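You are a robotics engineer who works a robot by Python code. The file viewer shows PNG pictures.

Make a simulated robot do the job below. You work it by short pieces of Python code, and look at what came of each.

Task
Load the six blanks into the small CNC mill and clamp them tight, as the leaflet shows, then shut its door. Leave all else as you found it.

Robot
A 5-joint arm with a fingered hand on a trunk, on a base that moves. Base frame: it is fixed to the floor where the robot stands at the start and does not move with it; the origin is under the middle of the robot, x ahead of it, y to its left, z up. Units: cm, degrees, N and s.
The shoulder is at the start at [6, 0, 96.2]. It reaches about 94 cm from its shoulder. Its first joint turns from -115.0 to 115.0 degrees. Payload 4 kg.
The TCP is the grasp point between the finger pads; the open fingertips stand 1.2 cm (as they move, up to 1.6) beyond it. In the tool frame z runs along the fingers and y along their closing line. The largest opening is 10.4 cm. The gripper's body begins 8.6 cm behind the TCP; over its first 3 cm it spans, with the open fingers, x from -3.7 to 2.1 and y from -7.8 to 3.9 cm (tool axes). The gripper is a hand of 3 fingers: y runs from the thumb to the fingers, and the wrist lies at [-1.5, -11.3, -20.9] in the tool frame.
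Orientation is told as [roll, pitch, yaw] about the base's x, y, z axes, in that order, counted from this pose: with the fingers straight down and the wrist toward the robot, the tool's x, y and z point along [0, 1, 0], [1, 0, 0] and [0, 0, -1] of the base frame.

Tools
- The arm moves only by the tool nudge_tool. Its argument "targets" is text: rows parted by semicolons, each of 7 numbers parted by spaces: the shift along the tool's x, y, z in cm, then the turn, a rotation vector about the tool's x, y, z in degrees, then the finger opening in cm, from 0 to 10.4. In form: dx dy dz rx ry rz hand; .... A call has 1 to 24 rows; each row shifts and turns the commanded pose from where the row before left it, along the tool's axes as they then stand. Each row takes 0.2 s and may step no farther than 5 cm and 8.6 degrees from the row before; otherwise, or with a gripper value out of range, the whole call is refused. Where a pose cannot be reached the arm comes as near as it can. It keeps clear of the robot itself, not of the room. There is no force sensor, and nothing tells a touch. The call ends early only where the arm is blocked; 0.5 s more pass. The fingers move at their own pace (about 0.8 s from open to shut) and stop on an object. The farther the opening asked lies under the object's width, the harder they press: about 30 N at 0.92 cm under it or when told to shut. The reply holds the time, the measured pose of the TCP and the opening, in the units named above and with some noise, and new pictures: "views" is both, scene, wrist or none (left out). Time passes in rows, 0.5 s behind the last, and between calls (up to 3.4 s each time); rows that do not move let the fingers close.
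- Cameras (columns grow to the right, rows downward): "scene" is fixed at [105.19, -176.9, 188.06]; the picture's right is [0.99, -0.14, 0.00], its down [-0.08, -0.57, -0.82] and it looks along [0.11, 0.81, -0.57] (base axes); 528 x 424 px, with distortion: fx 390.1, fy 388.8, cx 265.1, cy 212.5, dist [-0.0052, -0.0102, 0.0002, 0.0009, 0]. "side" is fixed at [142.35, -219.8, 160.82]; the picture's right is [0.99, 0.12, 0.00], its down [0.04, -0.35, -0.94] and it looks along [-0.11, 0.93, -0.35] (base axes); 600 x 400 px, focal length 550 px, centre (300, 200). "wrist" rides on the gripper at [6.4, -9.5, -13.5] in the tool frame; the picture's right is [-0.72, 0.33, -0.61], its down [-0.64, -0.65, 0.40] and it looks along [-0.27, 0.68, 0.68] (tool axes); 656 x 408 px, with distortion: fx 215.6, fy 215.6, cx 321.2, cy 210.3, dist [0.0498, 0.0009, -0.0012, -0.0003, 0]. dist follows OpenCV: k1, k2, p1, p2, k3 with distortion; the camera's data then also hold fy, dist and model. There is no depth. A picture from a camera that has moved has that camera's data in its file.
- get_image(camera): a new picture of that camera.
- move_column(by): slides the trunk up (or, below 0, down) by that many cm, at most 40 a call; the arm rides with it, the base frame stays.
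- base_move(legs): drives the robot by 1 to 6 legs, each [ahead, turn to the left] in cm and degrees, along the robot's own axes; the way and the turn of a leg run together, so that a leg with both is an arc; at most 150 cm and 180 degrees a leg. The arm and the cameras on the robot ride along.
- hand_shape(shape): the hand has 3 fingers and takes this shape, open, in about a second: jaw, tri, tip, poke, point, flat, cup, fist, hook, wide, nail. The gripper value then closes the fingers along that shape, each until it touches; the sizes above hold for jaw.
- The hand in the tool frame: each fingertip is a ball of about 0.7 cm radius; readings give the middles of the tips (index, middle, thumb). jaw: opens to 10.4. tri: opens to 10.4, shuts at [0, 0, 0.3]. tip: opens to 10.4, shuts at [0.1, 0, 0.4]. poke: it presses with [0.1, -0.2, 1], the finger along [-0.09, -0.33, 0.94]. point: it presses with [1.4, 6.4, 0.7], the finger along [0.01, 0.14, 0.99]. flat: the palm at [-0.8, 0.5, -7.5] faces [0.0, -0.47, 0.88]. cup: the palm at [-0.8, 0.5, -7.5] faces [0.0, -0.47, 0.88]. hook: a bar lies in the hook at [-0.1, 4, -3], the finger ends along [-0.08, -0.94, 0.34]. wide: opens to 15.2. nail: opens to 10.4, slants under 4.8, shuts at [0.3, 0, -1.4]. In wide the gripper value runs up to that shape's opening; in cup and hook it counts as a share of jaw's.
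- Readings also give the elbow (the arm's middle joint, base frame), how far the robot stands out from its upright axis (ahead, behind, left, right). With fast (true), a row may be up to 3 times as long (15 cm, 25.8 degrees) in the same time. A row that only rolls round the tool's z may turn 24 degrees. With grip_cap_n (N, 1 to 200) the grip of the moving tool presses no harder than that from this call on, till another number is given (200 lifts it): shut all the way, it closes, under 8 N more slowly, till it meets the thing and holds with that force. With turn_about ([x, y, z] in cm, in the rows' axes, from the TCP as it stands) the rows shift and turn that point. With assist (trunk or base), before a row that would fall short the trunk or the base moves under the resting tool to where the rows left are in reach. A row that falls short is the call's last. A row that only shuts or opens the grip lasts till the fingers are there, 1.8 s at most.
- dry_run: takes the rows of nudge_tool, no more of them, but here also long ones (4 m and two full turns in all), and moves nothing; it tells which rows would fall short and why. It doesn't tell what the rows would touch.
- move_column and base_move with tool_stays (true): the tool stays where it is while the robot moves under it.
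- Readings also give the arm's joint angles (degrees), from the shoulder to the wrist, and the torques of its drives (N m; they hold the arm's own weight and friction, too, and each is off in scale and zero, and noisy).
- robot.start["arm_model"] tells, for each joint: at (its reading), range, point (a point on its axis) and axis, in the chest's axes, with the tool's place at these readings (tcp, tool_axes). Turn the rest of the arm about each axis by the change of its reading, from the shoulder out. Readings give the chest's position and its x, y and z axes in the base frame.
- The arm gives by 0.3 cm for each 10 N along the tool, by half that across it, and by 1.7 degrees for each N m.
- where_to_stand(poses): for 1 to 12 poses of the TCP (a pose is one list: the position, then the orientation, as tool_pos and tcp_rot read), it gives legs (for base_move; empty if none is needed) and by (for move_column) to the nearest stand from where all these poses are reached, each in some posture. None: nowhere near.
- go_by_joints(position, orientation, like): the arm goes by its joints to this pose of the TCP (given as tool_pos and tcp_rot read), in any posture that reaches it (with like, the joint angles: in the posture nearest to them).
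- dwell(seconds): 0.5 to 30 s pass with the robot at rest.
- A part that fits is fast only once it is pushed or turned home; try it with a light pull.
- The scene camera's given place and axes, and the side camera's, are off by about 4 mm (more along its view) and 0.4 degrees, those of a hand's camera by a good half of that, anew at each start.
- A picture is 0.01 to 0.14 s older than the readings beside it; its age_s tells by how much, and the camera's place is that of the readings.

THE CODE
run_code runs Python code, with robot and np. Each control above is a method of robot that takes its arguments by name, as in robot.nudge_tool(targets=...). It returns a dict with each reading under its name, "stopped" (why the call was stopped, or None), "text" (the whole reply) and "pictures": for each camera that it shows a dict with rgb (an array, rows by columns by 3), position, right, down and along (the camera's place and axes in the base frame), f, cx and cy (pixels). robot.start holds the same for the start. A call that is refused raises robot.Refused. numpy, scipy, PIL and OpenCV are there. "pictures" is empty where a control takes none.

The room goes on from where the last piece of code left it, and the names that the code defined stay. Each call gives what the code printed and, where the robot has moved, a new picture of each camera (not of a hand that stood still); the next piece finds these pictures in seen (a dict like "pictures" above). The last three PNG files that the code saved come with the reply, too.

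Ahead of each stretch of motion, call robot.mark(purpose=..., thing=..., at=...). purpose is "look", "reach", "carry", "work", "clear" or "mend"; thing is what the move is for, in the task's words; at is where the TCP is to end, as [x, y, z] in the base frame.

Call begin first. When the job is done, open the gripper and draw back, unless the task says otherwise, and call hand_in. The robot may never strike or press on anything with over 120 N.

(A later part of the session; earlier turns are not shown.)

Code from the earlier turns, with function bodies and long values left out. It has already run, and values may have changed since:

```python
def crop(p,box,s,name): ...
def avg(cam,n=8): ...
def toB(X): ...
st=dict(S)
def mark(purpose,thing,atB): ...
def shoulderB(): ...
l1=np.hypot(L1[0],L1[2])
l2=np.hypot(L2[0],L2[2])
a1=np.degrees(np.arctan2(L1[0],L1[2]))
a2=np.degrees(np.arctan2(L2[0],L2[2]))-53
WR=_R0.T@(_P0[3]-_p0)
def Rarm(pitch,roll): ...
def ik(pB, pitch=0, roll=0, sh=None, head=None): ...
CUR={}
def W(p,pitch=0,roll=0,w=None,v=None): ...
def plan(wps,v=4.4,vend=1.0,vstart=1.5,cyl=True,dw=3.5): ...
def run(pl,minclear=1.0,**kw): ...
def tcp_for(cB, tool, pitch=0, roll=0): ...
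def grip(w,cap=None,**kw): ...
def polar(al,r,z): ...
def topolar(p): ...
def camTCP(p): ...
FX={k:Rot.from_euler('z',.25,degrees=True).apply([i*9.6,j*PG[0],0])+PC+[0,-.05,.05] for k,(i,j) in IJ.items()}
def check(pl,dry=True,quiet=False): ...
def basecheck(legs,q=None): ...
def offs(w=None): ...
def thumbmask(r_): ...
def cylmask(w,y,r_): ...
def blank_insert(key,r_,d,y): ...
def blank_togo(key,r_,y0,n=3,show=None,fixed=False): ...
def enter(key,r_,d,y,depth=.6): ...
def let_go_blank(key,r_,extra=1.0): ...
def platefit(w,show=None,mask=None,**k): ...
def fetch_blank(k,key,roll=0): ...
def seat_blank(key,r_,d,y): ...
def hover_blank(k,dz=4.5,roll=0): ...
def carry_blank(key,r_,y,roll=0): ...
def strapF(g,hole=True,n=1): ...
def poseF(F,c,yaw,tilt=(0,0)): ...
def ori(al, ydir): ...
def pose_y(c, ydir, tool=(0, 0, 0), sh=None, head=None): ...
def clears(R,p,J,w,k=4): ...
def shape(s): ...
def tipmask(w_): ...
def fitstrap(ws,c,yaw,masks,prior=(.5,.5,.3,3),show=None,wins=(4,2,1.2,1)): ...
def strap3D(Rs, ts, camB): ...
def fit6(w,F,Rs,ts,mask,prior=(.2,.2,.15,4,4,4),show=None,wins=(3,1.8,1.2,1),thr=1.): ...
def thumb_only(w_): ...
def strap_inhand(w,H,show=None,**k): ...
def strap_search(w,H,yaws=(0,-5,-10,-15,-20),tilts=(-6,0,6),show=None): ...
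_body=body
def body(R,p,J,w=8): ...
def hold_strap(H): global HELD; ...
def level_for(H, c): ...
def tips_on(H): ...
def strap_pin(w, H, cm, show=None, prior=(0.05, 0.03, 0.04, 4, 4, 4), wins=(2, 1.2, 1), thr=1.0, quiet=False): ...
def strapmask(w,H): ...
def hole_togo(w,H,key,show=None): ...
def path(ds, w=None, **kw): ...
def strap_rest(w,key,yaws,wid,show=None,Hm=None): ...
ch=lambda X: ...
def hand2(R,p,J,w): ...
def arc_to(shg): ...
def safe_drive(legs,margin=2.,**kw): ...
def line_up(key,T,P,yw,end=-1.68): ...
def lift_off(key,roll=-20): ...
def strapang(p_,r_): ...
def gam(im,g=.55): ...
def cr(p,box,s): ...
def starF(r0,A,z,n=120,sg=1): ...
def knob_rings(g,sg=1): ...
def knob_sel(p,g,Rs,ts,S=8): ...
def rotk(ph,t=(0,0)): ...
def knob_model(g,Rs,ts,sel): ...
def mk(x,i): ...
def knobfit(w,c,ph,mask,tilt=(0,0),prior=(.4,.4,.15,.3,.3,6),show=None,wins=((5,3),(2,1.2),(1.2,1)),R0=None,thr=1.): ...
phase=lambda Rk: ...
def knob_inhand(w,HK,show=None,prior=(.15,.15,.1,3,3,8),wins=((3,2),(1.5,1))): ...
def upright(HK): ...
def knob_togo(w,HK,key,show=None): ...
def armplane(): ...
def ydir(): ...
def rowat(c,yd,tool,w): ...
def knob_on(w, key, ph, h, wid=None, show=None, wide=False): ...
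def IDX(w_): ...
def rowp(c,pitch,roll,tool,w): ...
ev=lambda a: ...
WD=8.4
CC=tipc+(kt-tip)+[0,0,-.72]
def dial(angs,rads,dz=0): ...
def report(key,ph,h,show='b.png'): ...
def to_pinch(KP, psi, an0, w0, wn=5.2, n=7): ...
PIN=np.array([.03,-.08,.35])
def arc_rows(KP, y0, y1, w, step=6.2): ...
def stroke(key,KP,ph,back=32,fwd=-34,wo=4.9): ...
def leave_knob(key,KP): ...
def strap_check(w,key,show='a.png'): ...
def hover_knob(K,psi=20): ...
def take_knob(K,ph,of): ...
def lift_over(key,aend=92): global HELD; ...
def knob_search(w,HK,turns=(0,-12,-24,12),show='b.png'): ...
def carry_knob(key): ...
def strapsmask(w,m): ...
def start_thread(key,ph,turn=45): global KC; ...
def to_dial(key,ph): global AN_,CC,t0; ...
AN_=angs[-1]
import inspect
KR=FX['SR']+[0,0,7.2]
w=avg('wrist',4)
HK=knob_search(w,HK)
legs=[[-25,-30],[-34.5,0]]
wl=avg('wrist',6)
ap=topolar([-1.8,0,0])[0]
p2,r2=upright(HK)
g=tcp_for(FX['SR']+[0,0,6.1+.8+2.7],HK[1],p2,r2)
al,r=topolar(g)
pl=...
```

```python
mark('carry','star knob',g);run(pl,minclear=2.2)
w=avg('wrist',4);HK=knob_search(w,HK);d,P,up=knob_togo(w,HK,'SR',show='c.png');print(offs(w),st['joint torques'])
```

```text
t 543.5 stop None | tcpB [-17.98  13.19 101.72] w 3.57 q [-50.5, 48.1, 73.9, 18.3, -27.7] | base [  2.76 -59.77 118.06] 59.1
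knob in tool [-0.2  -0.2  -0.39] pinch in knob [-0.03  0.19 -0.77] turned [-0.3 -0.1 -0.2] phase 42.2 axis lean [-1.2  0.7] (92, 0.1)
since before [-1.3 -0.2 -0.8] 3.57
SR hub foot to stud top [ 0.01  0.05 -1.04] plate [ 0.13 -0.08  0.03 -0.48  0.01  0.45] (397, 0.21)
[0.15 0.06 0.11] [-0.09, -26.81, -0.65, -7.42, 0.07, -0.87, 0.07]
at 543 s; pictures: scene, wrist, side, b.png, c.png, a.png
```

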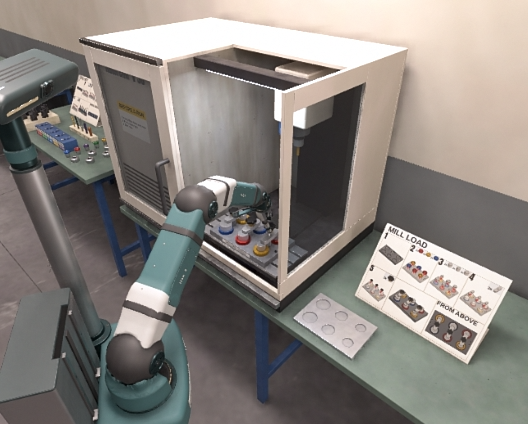

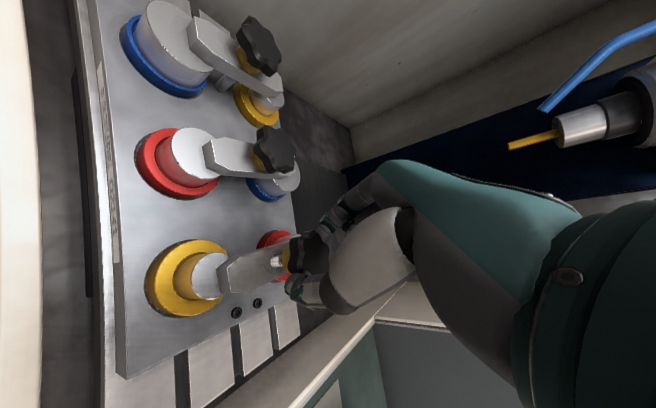

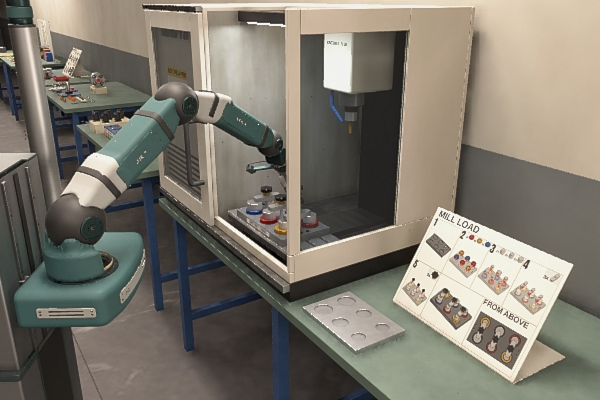

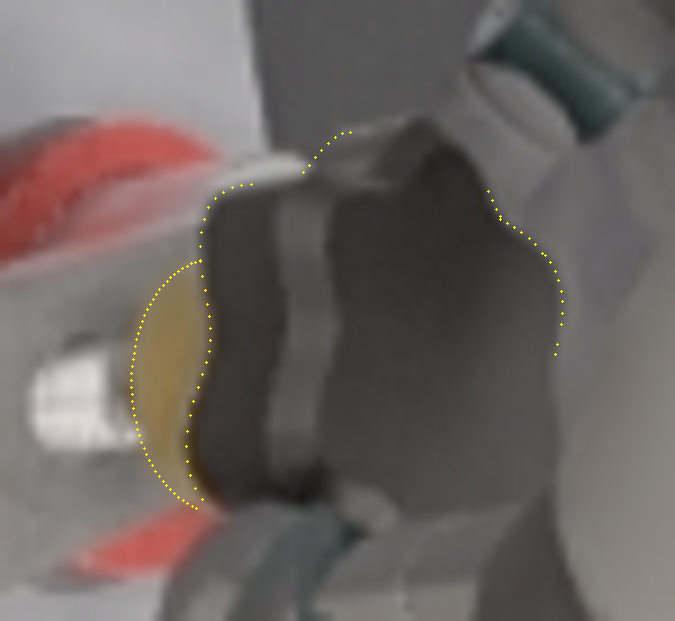

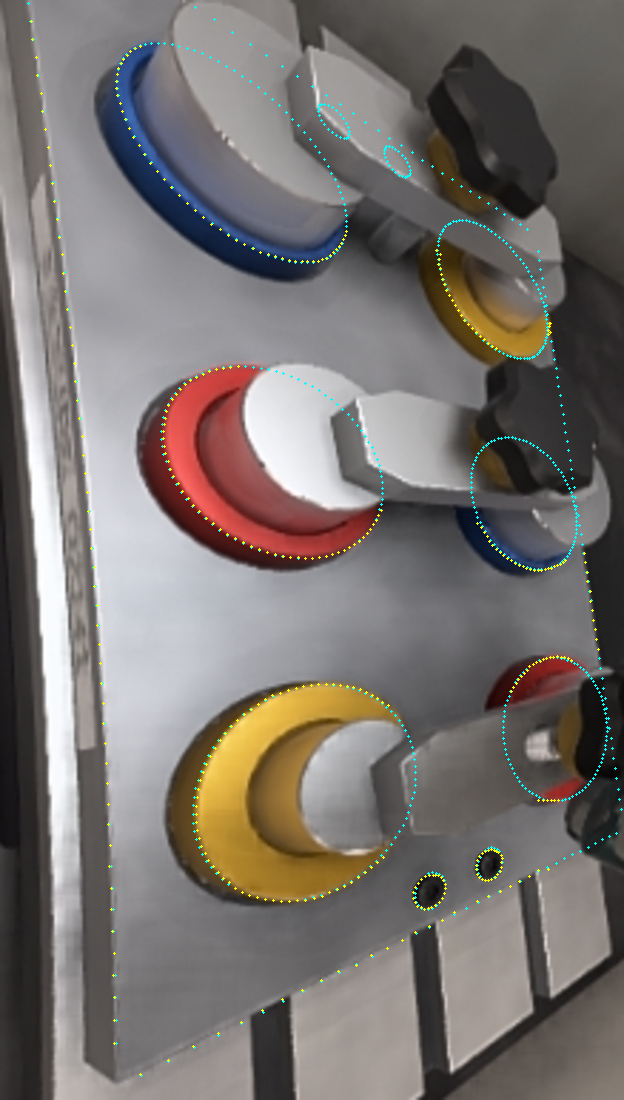

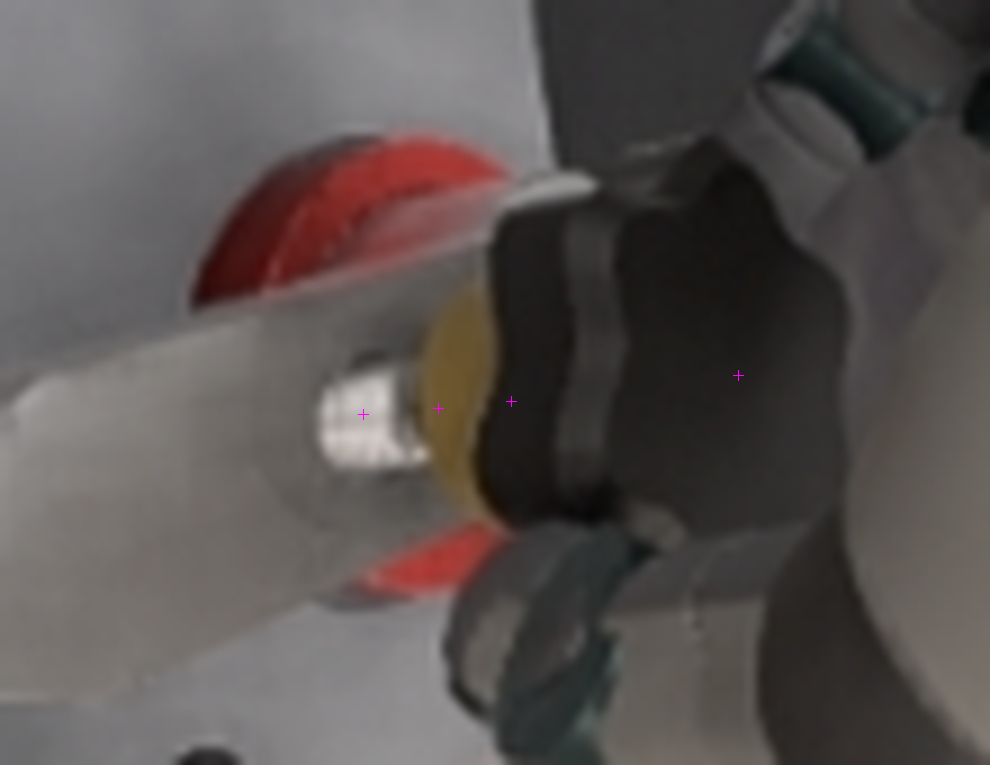

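```python
dx,dy,dz=d;tq0=np.array(st['joint torques'])
path([[dx,dy,dz+.4],[dx,dy,dz+.05],[dx,dy,dz-.25],[dx,dy,dz-.45]])
w=avg('wrist',4);HK=knob_search(w,HK);R,pa=camTCP(w);ph=phase(R@HK[0]);d2,P,up=knob_togo(w,HK,'SR');ph,h,kt=knob_on(w,'SR',ph,8.42);print(np.array(st['joint torques'])-tq0,offs(w))
```

```text
t 544.4 stop None | tcpB [-18.11  13.18 100.46] w 3.54 q [-50.6, 49.2, 74.3, 16.7, -27.6] | base [  2.76 -59.77 118.02] 59.1
knob in tool [-0.21 -0.33 -0.43] pinch in knob [-0.    0.29 -0.81] turned [-0.  -0.  -0.2] phase 42.9 axis lean [1.  0.4] (93, 0.11)
since before [1.5 1.4 0.7] 3.54
SR hub foot to stud top [0.04 0.23 0.16] plate [-0.08 -0.12 -0.06 -0.46  0.07  0.39] (379, 0.29)
SR knob top 8.47 off [-0.   -0.05] phase 42.2 (mod 60: 42.2) (94, 0.2) (379, 0.29)
[-0.09  4.82 -0.11  1.44 -0.01  0.18  0.02] [-0.04 -0.06  0.29]
at 544 s; pictures: scene, wrist, side, b.png, a.png
```

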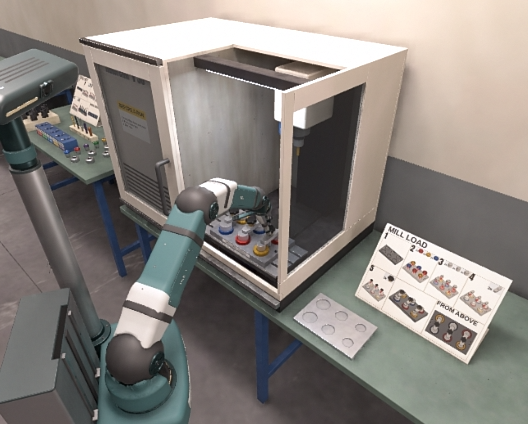

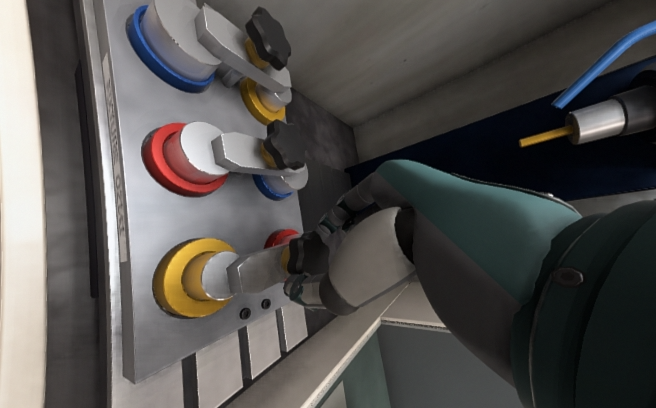

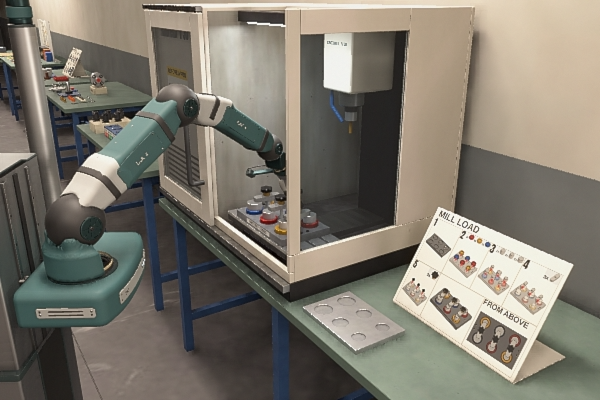

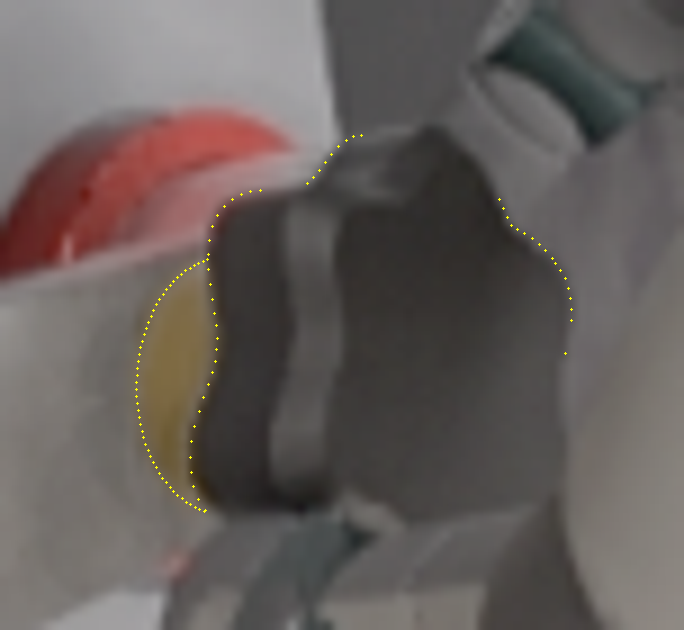

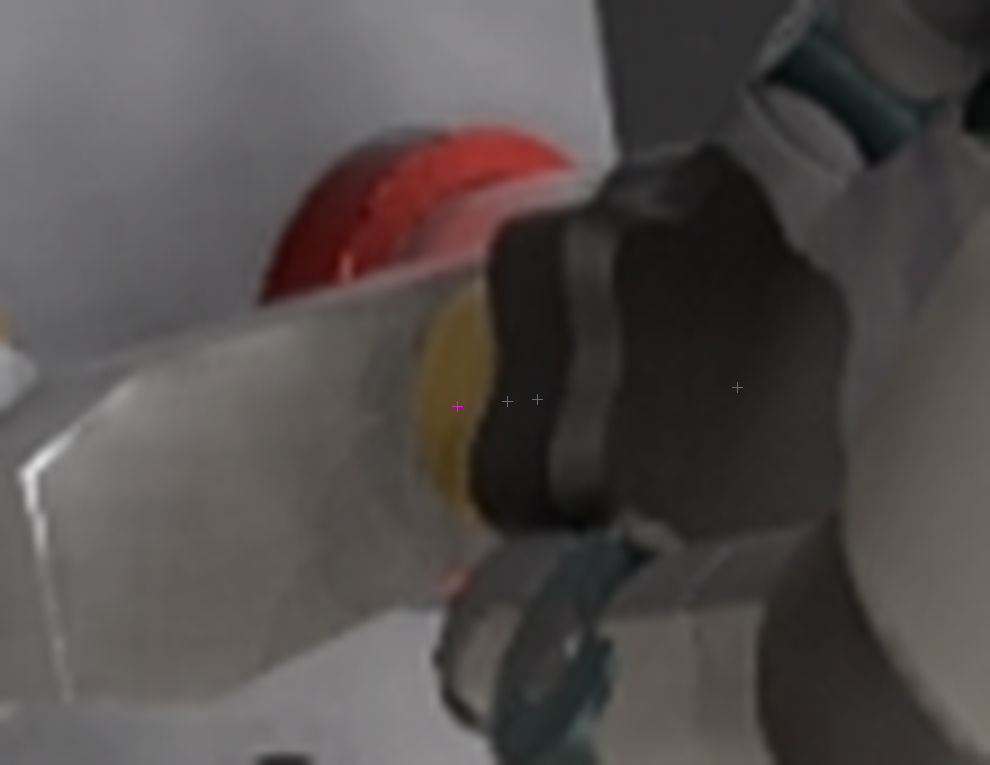

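```python
ph,h,kt=start_thread('SR',ph);print(st['fingertips'],st['joint torques'])
```

```text
t 546.4 stop None | tcpB [-17.68  13.22 100.52] w 3.51 q [-47.8, 47.8, 78.6, 13.6, 25.8] | base [  2.76 -59.77 118.08] 59.1
[-0.17, -21.95, -0.7, -5.04, 0.06, 0.12, 0.09] [0.2  0.06 0.26]
knob in tool [ 0.25 -0.02 -0.36] pinch in knob [ 0.    0.   -0.72] turned [-0.2  0.8  0.9] phase -1.9 axis lean [0.8 0.1] (54, 0.09)
SR knob top 8.41 off [ 0.03 -0.03] phase -1.8 (mod 60: 58.2) (54, 0.1) (256, 0.25)
[[0.11, 2.35, 0.43], [-0.86, -0.17, -5.83], [0.13, -2.51, 0.31]] [-0.17, -21.95, -0.7, -5.04, 0.06, 0.12, 0.09]
at 546 s; pictures: scene, wrist, side, b.png
```

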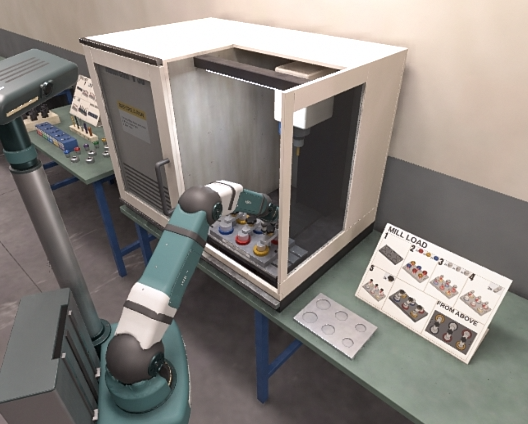

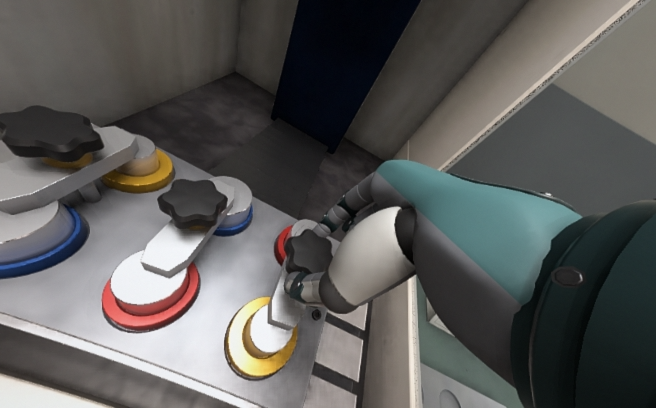

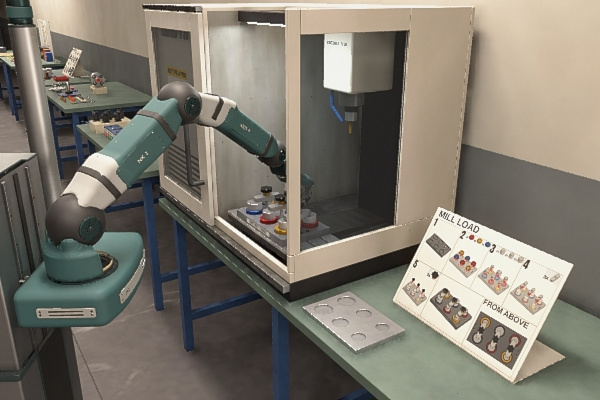

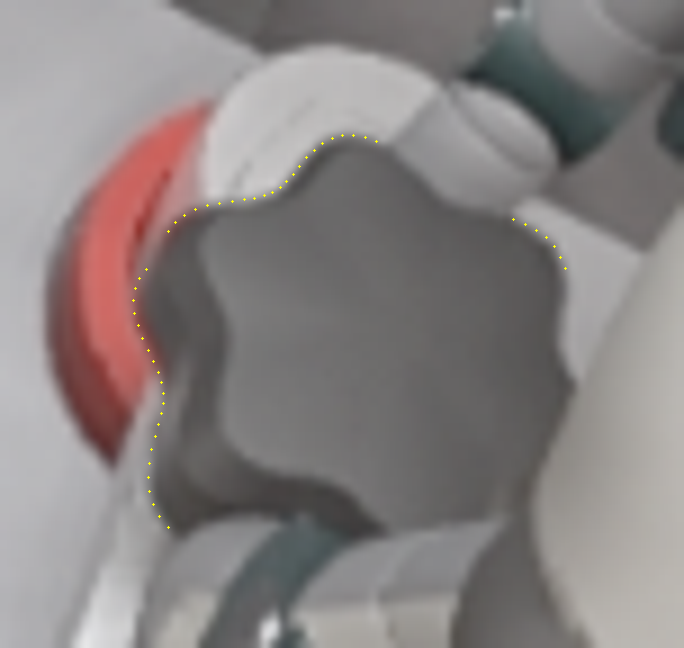

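```python
HELD=[];ph,h=to_dial('SR',ph)
```

```text
t 547.8 stop None | tcpB [-16.4   11.51 100.33] w 8.45 q [-48.2, 46.4, 78.6, 17.9, 0.1] | base [  2.76 -59.78 118.07] 59.1
SR knob top 8.46 off [ 0.02 -0.05] phase -4.2 (mod 60: 55.8) (147, 0.11) (376, 0.2)
CC [-17.89  12.92 100.01] index vs top [-0.02  3.35 -0.62] 86.69853306974758
at 548 s; pictures: scene, wrist, side, b.png
```

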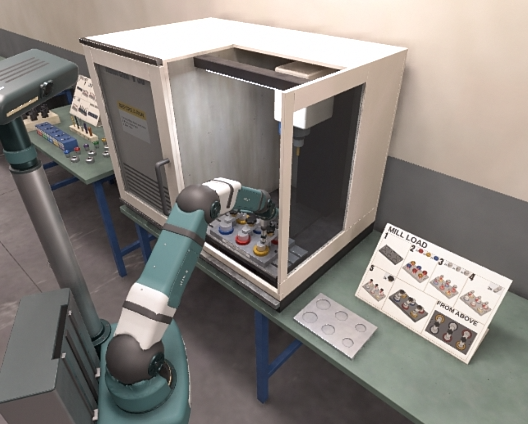

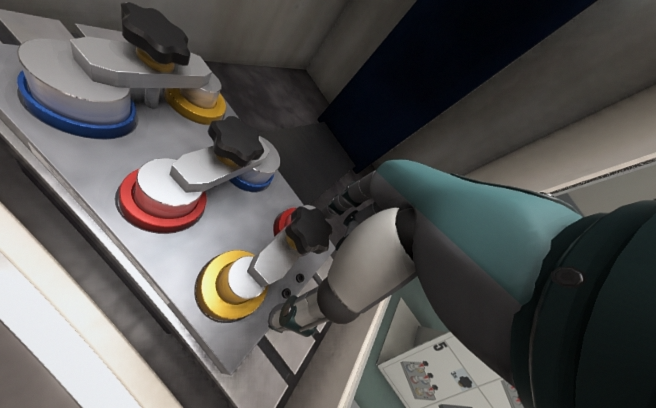

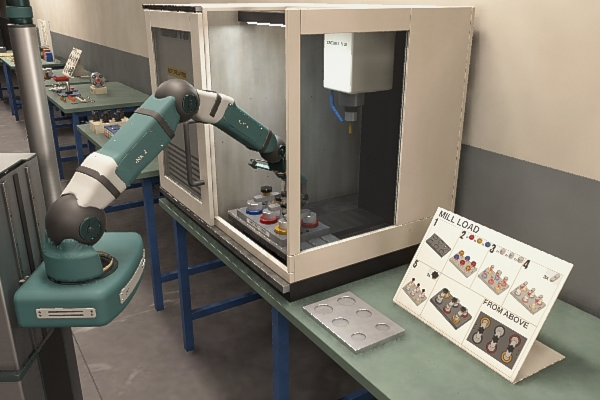

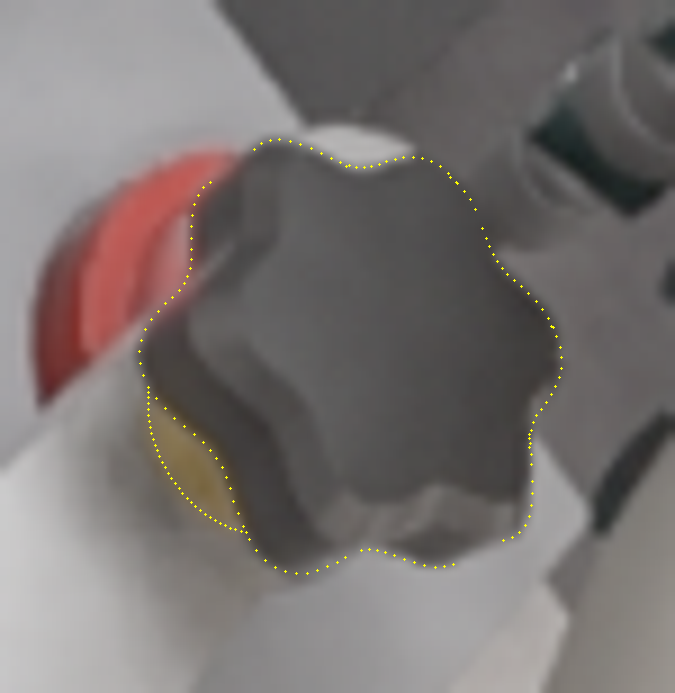

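```python
st_=np.array([0,8,22]+[32]*20+[22]);angs=AN_-np.cumsum(st_);rads=np.r_[2.5,[2.27]*23]
mark('work','star knob',CC);run(dial(angs,rads,np.linspace(0,-.24,24)),minclear=1);AN_=angs[-1];DZ=-.24;tot=st_.sum()
ph1,h,kt,w=report('SR',ph-tot,8.2);print(tot,(ph-ph1)%60)
```

```text
t 553.1 stop None | tcpB [-17.55  10.19 100.4 ] w 8.41 q [-49.4, 45.2, 81.2, 16.5, -0.2] | base [  2.76 -59.77 118.08] 59.1
SR knob top 8.21 off [ 0.04 -0.04] phase 44.9 (mod 60: 44.9) (113, 0.19) (364, 0.2)
cmd angle 114.69853306974755 index at 121 deg, r 2.68, depth -0.61 [0.04, 5.51, 0.35] torq [2.51 0.31 0.17 1.18]
692 10.892680476287552
at 553 s; pictures: scene, wrist, side, b.png, c.png
```

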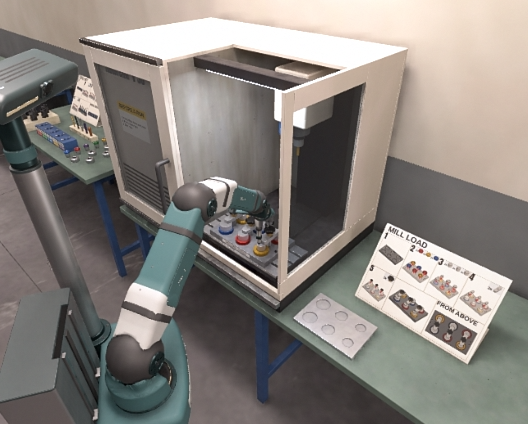

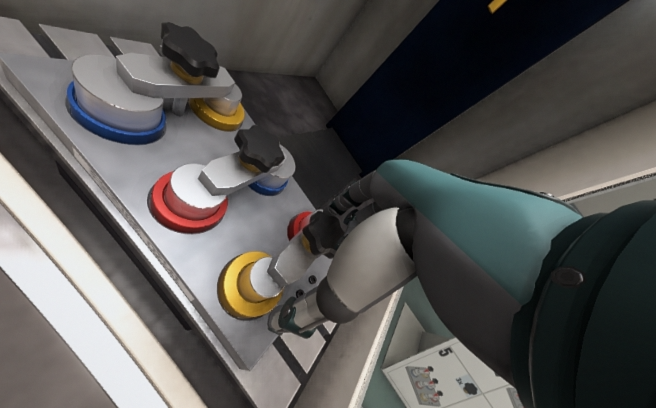

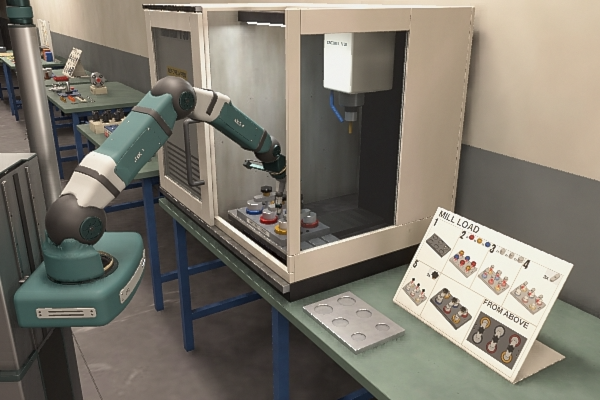

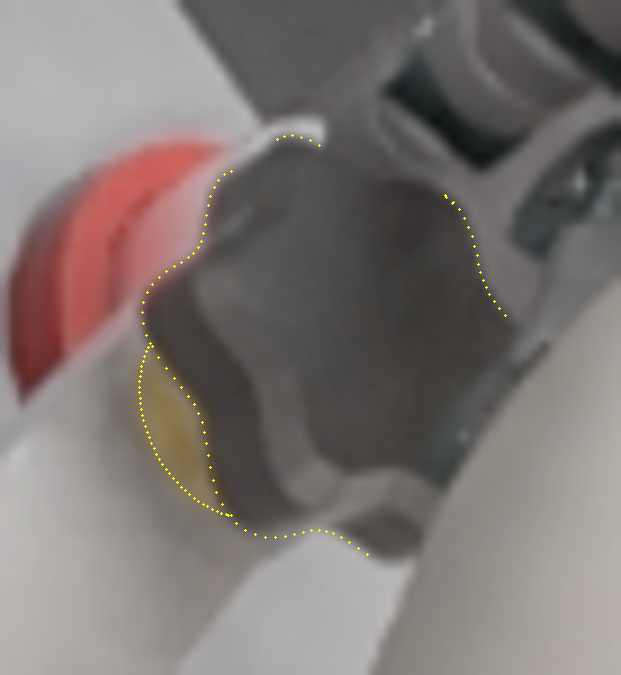

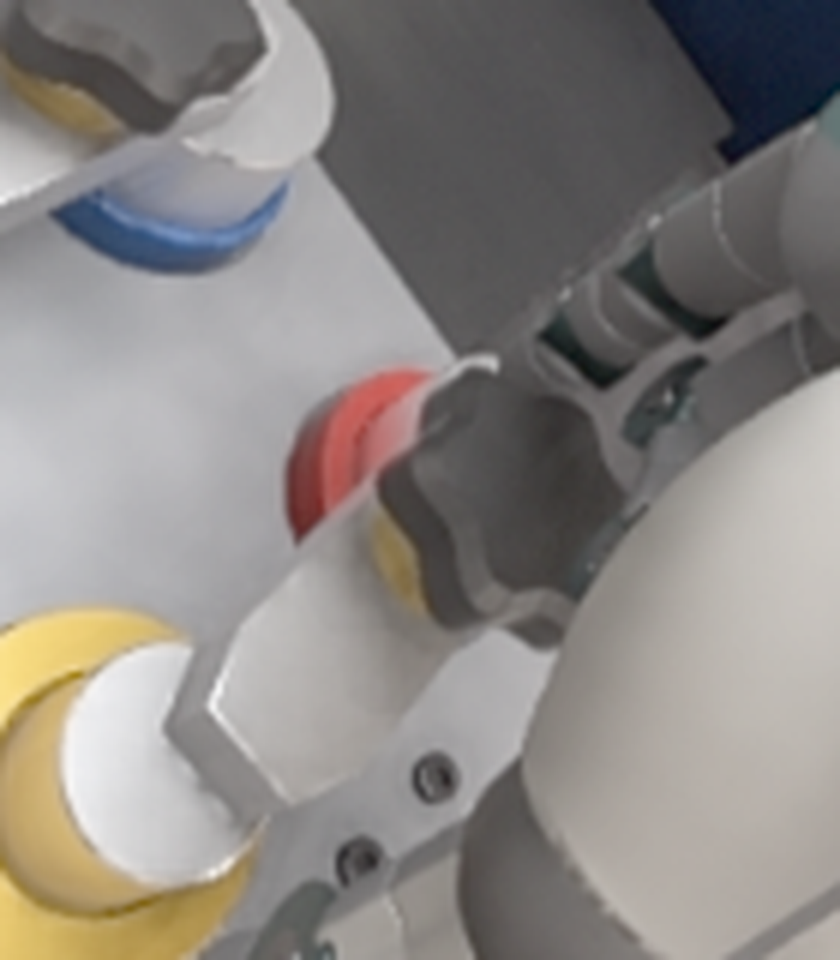

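```python
st_=np.array([20]+[32.5]*16+[20]+[20]+[32.5]*14+[25]);angs=AN_-np.cumsum(st_);pl=dial(angs,2.27,np.linspace(DZ,-.66,len(angs)))
run(pl[:18],minclear=1);run(pl[18:],minclear=1);AN_=angs[-1];DZ=-.66;tot=st_.sum()
ph2,h,kt,w=report('SR',ph1-tot,7.85);print(tot,(ph1-ph2)%60)
```

```text
t 557.4 stop None | tcpB [-15.97   5.97 100.12] w 8.14 q [-49.4, 38.9, 93.2, 10.9, -0.2] | base [  2.76 -59.78 118.08] 59.1
t 561.2 stop None | tcpB [-17.86  10.03  99.89] w 8.3 q [-49.8, 45.3, 81.6, 16.1, -0.4] | base [  2.77 -59.76 118.08] 59.1
SR knob top 7.84 off [ 0.02 -0.01] phase 96.6 (mod 60: 36.6) (94, 0.18) (364, 0.2)
cmd angle 134.69853306974755 index at 126 deg, r 2.50, depth -0.40 [-0.2, 5.48, 0.17] torq [1.68 0.19 0.04 0.88]
1060.0 8.252812213440052
at 561 s; pictures: scene, wrist, side, b.png, c.png
```

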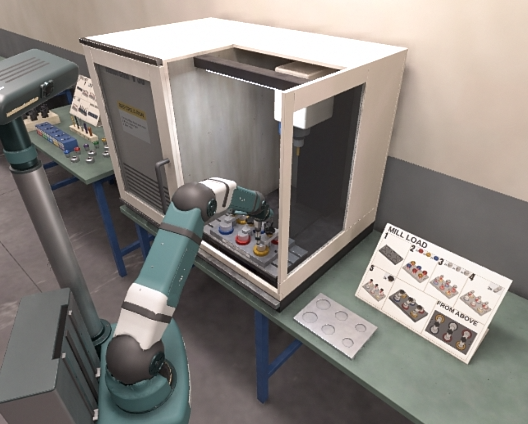

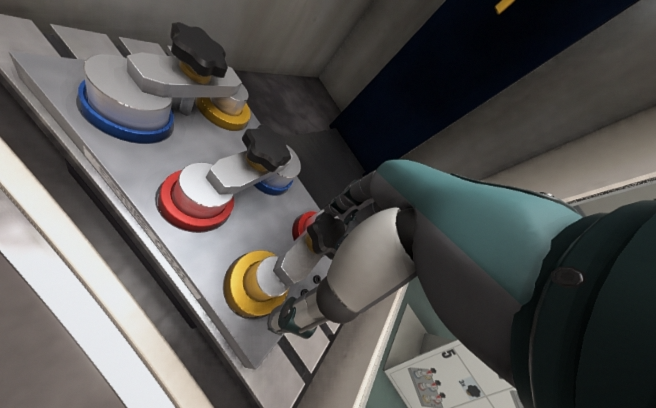

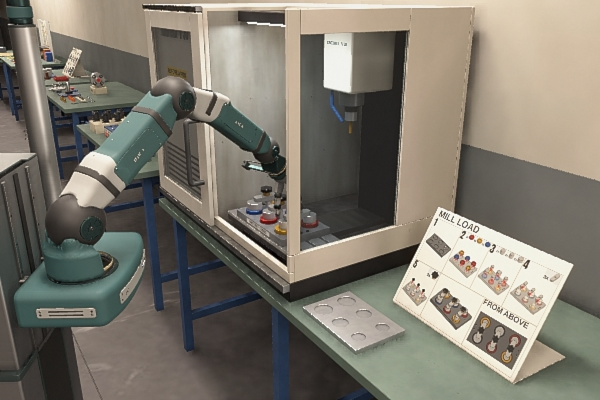

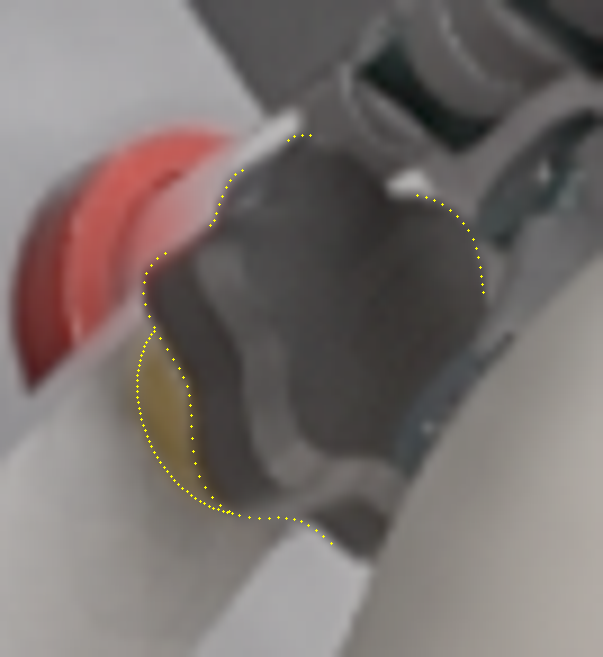

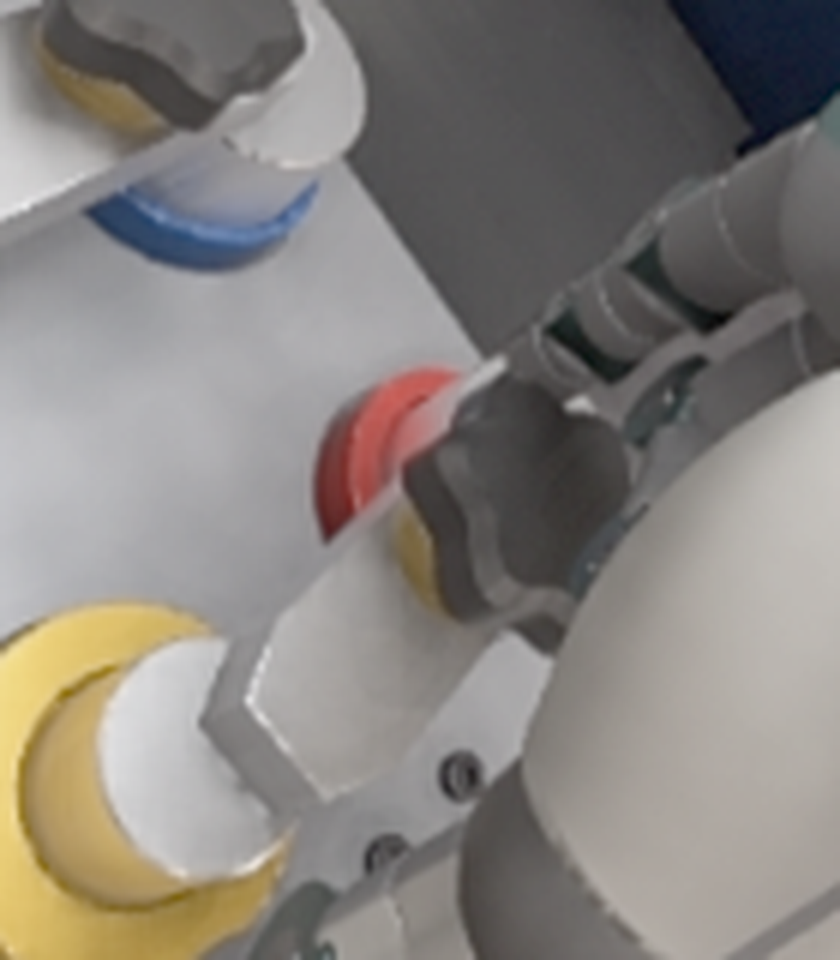

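```python
KP=np.r_[CC[:2],CC[2]-.66];AL=topolar(KP)[0];mark('work','star knob',KP)
psi=128.5-armplane();pl=to_pinch(KP,psi,AN_%360,WD,n=5);run(pl,minclear=1)
w=avg('wrist',4);ph3,h,kt=knob_on(w,'SR',ph2,7.85,show='b.png');R,pa=camTCP(w);err=pa+R@PIN-(kt-[0,0,.7])
print('pinch err',err,AL,ydir(),st['joint torques'],st['fingertips'])
```

```text
t 562.9 stop None | tcpB [-17.84  13.02  99.79] w 5.02 q [-50.2, 49.2, 75.2, 15.8, -24.0] | base [  2.76 -59.77 118.08] 59.1
SR knob top 7.88 off [-0.   -0.04] phase 97.1 (mod 60: 37.1) (99, 0.17) (359, 0.21)
pinch err [ 0.12 -0.2  -0.04] 109.57502332404336 128.4999983958776 [0.21, -26.36, -0.71, -6.94, 0.04, -0.79, 0.15] [[0.01, 3.09, 0.43], [-0.9, -0.44, -4.84], [-0.02, -3.36, 0.31]]
at 563 s; pictures: scene, wrist, side, b.png
```

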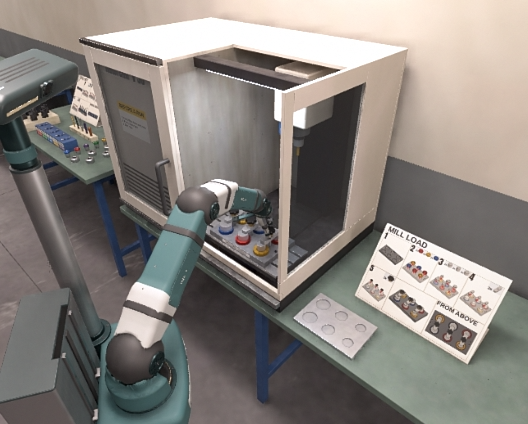

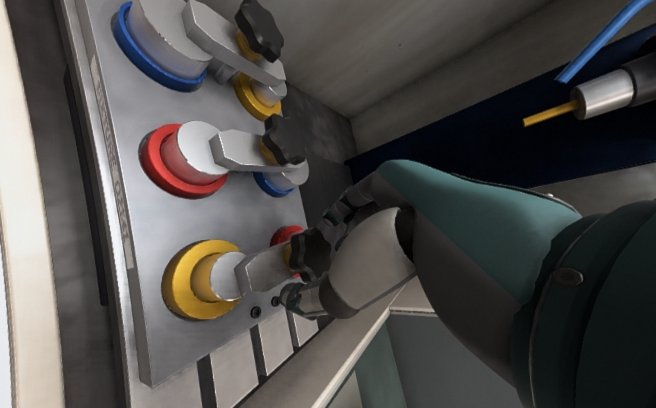

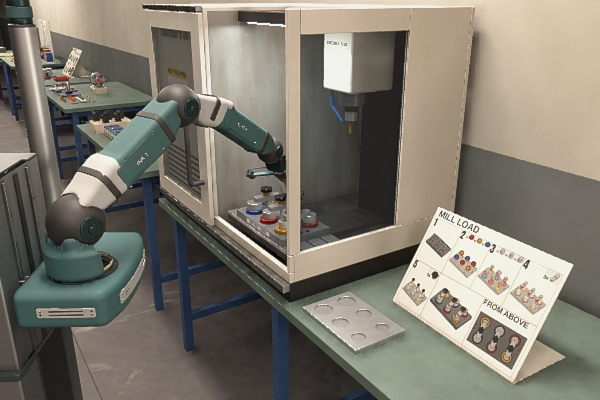

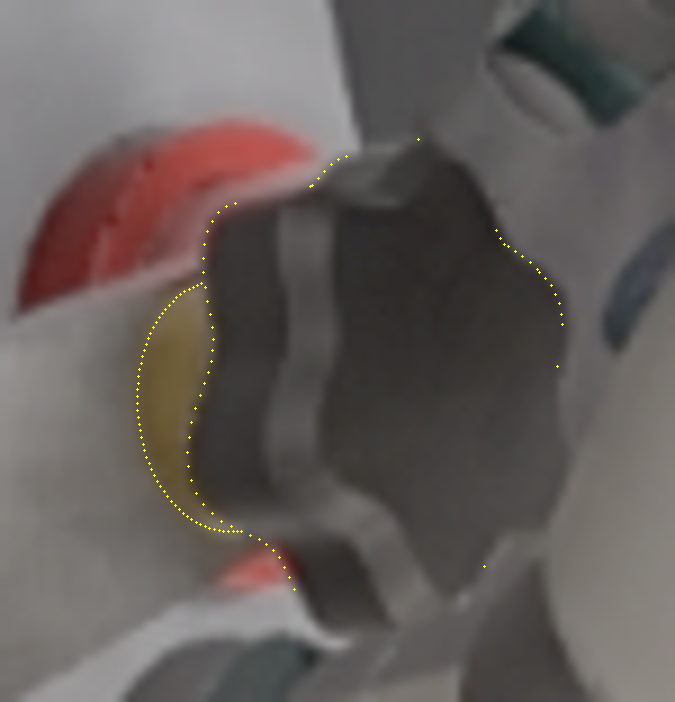

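```python
KP=KP+[-.08,.14,0];y=ydir()
grip(2.2,30);tq=st['joint torques']
run(arc_rows(KP,y,AL-34,2.2),minclear=1);print(tq,'->',st['joint torques'],st['fingertips'])
w=avg('wrist',4);ph4,h,kt=knob_on(w,'SR',ph3-45,7.82,show='b.png',wide=True);print('turned mod 60',(ph3-ph4)%60)
R,pa=camTCP(w);print('pinch err',pa+R@PIN-(kt-[0,0,.7]));crop(gam(w['rgb']),(200,190,400,380),5,'c.png')
```

```text
t 564.2 stop None | tcpB [-17.87  13.02  99.82] w 3.05 q [-50.2, 49.3, 75.2, 15.8, -23.9] | base [  2.76 -59.77 118.  ] 59.1
tips [[-0.06, 2.48, 0.41], [-0.78, -0.35, -5.38], [-0.01, -2.41, 0.19]]
t 566.5 stop None | tcpB [-17.9   13.11  99.78] w 2.95 q [-47.5, 46.9, 84.4, 4.2, 40.0] | base [  2.76 -59.77 118.03] 59.1
[0.42, -25.26, -0.89, -6.83, 0.05, -0.19, 0.06] -> [-0.54, -24.76, -0.69, -7.37, 0.06, -1.0, 0.39] [[-0.1, 2.28, 0.38], [-0.81, -0.35, -5.89], [-0.37, -2.46, 0.15]]
SR knob top 7.81 off [ 0.02 -0.  ] phase 55.7 (mod 60: 55.7) (50, 0.09) (226, 0.24)
turned mod 60 41.37977147950036
pinch err [-0.1  -0.13  0.15]
at 567 s; pictures: scene, wrist, side, b.png, c.png
```

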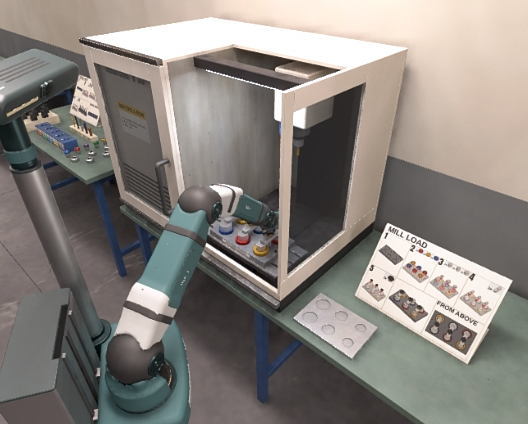

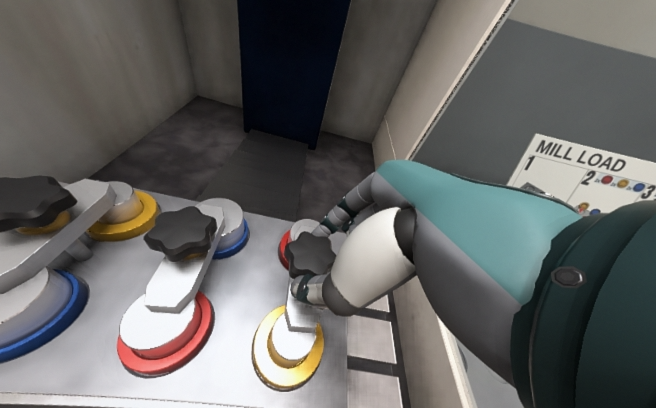

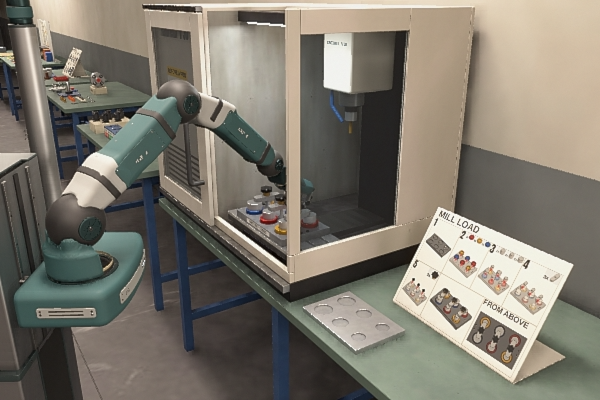

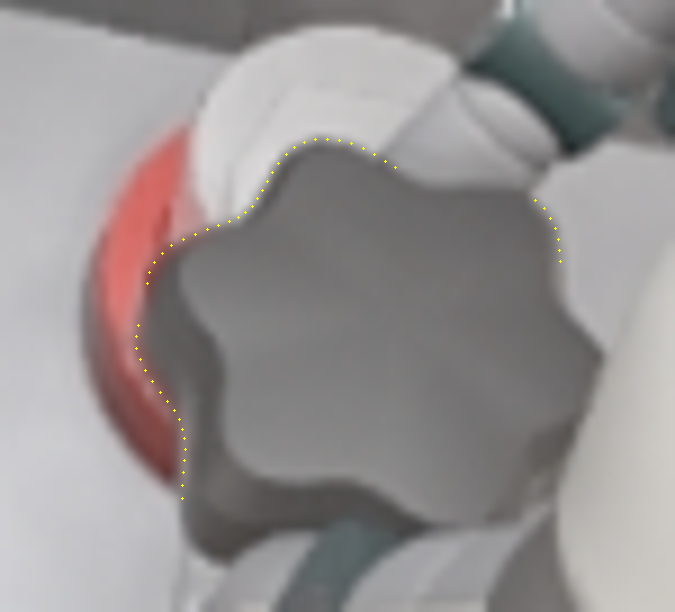

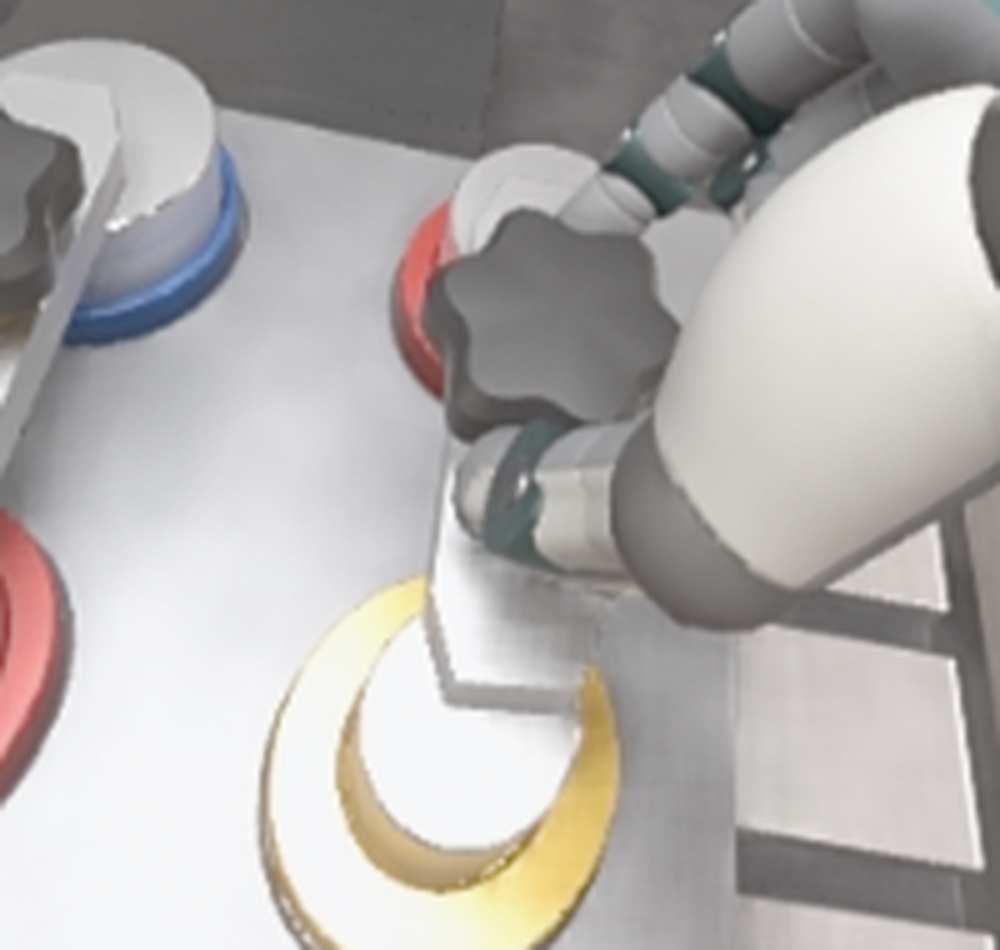

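```python
KP=KP+[.03,.05,-.05];ph5,w=stroke('SR',KP,ph4,back=33,fwd=-31)
```

```text
t 569.6 stop None | tcpB [-17.98  13.03  99.71] w 5.02 q [-51.3, 47.5, 81.3, 5.8, -41.6] | base [  2.76 -59.77 118.03] 59.1
SR knob top 7.89 off [ 0.02 -0.06] phase 54.0 (mod 60: 54.0) (125, 0.31) (367, 0.29)
t 570.7 stop None | tcpB [-17.89  12.95  99.53] w 3.12 q [-51.3, 47.6, 81.2, 6.1, -41.5] | base [  2.76 -59.77 118.02] 59.1
tips [[-0.1, 2.26, 0.42], [-0.92, -0.37, -5.3], [0.01, -2.47, 0.26]]
t 573.4 stop None | tcpB [-17.92  13.13  99.75] w 3.01 q [-47.7, 47.4, 82.5, 7.1, 36.0] | base [  2.76 -59.77 118.11] 59.1
wrist torque 0.15 -> [-2.59, -27.56, -0.7, -9.04, 0.06, -1.54, 0.84] [[0.26, 2.36, 0.39], [-0.9, -0.21, -5.92], [-0.61, -2.39, 0.17]]
SR knob top 7.80 off [ 0.02 -0.01] phase 10.3 (mod 60: 10.3) (41, 0.11) (238, 0.21)
turned (mod 60) 43.71873769486997
at 573 s; pictures: scene, wrist, side, b.png, c.png
```

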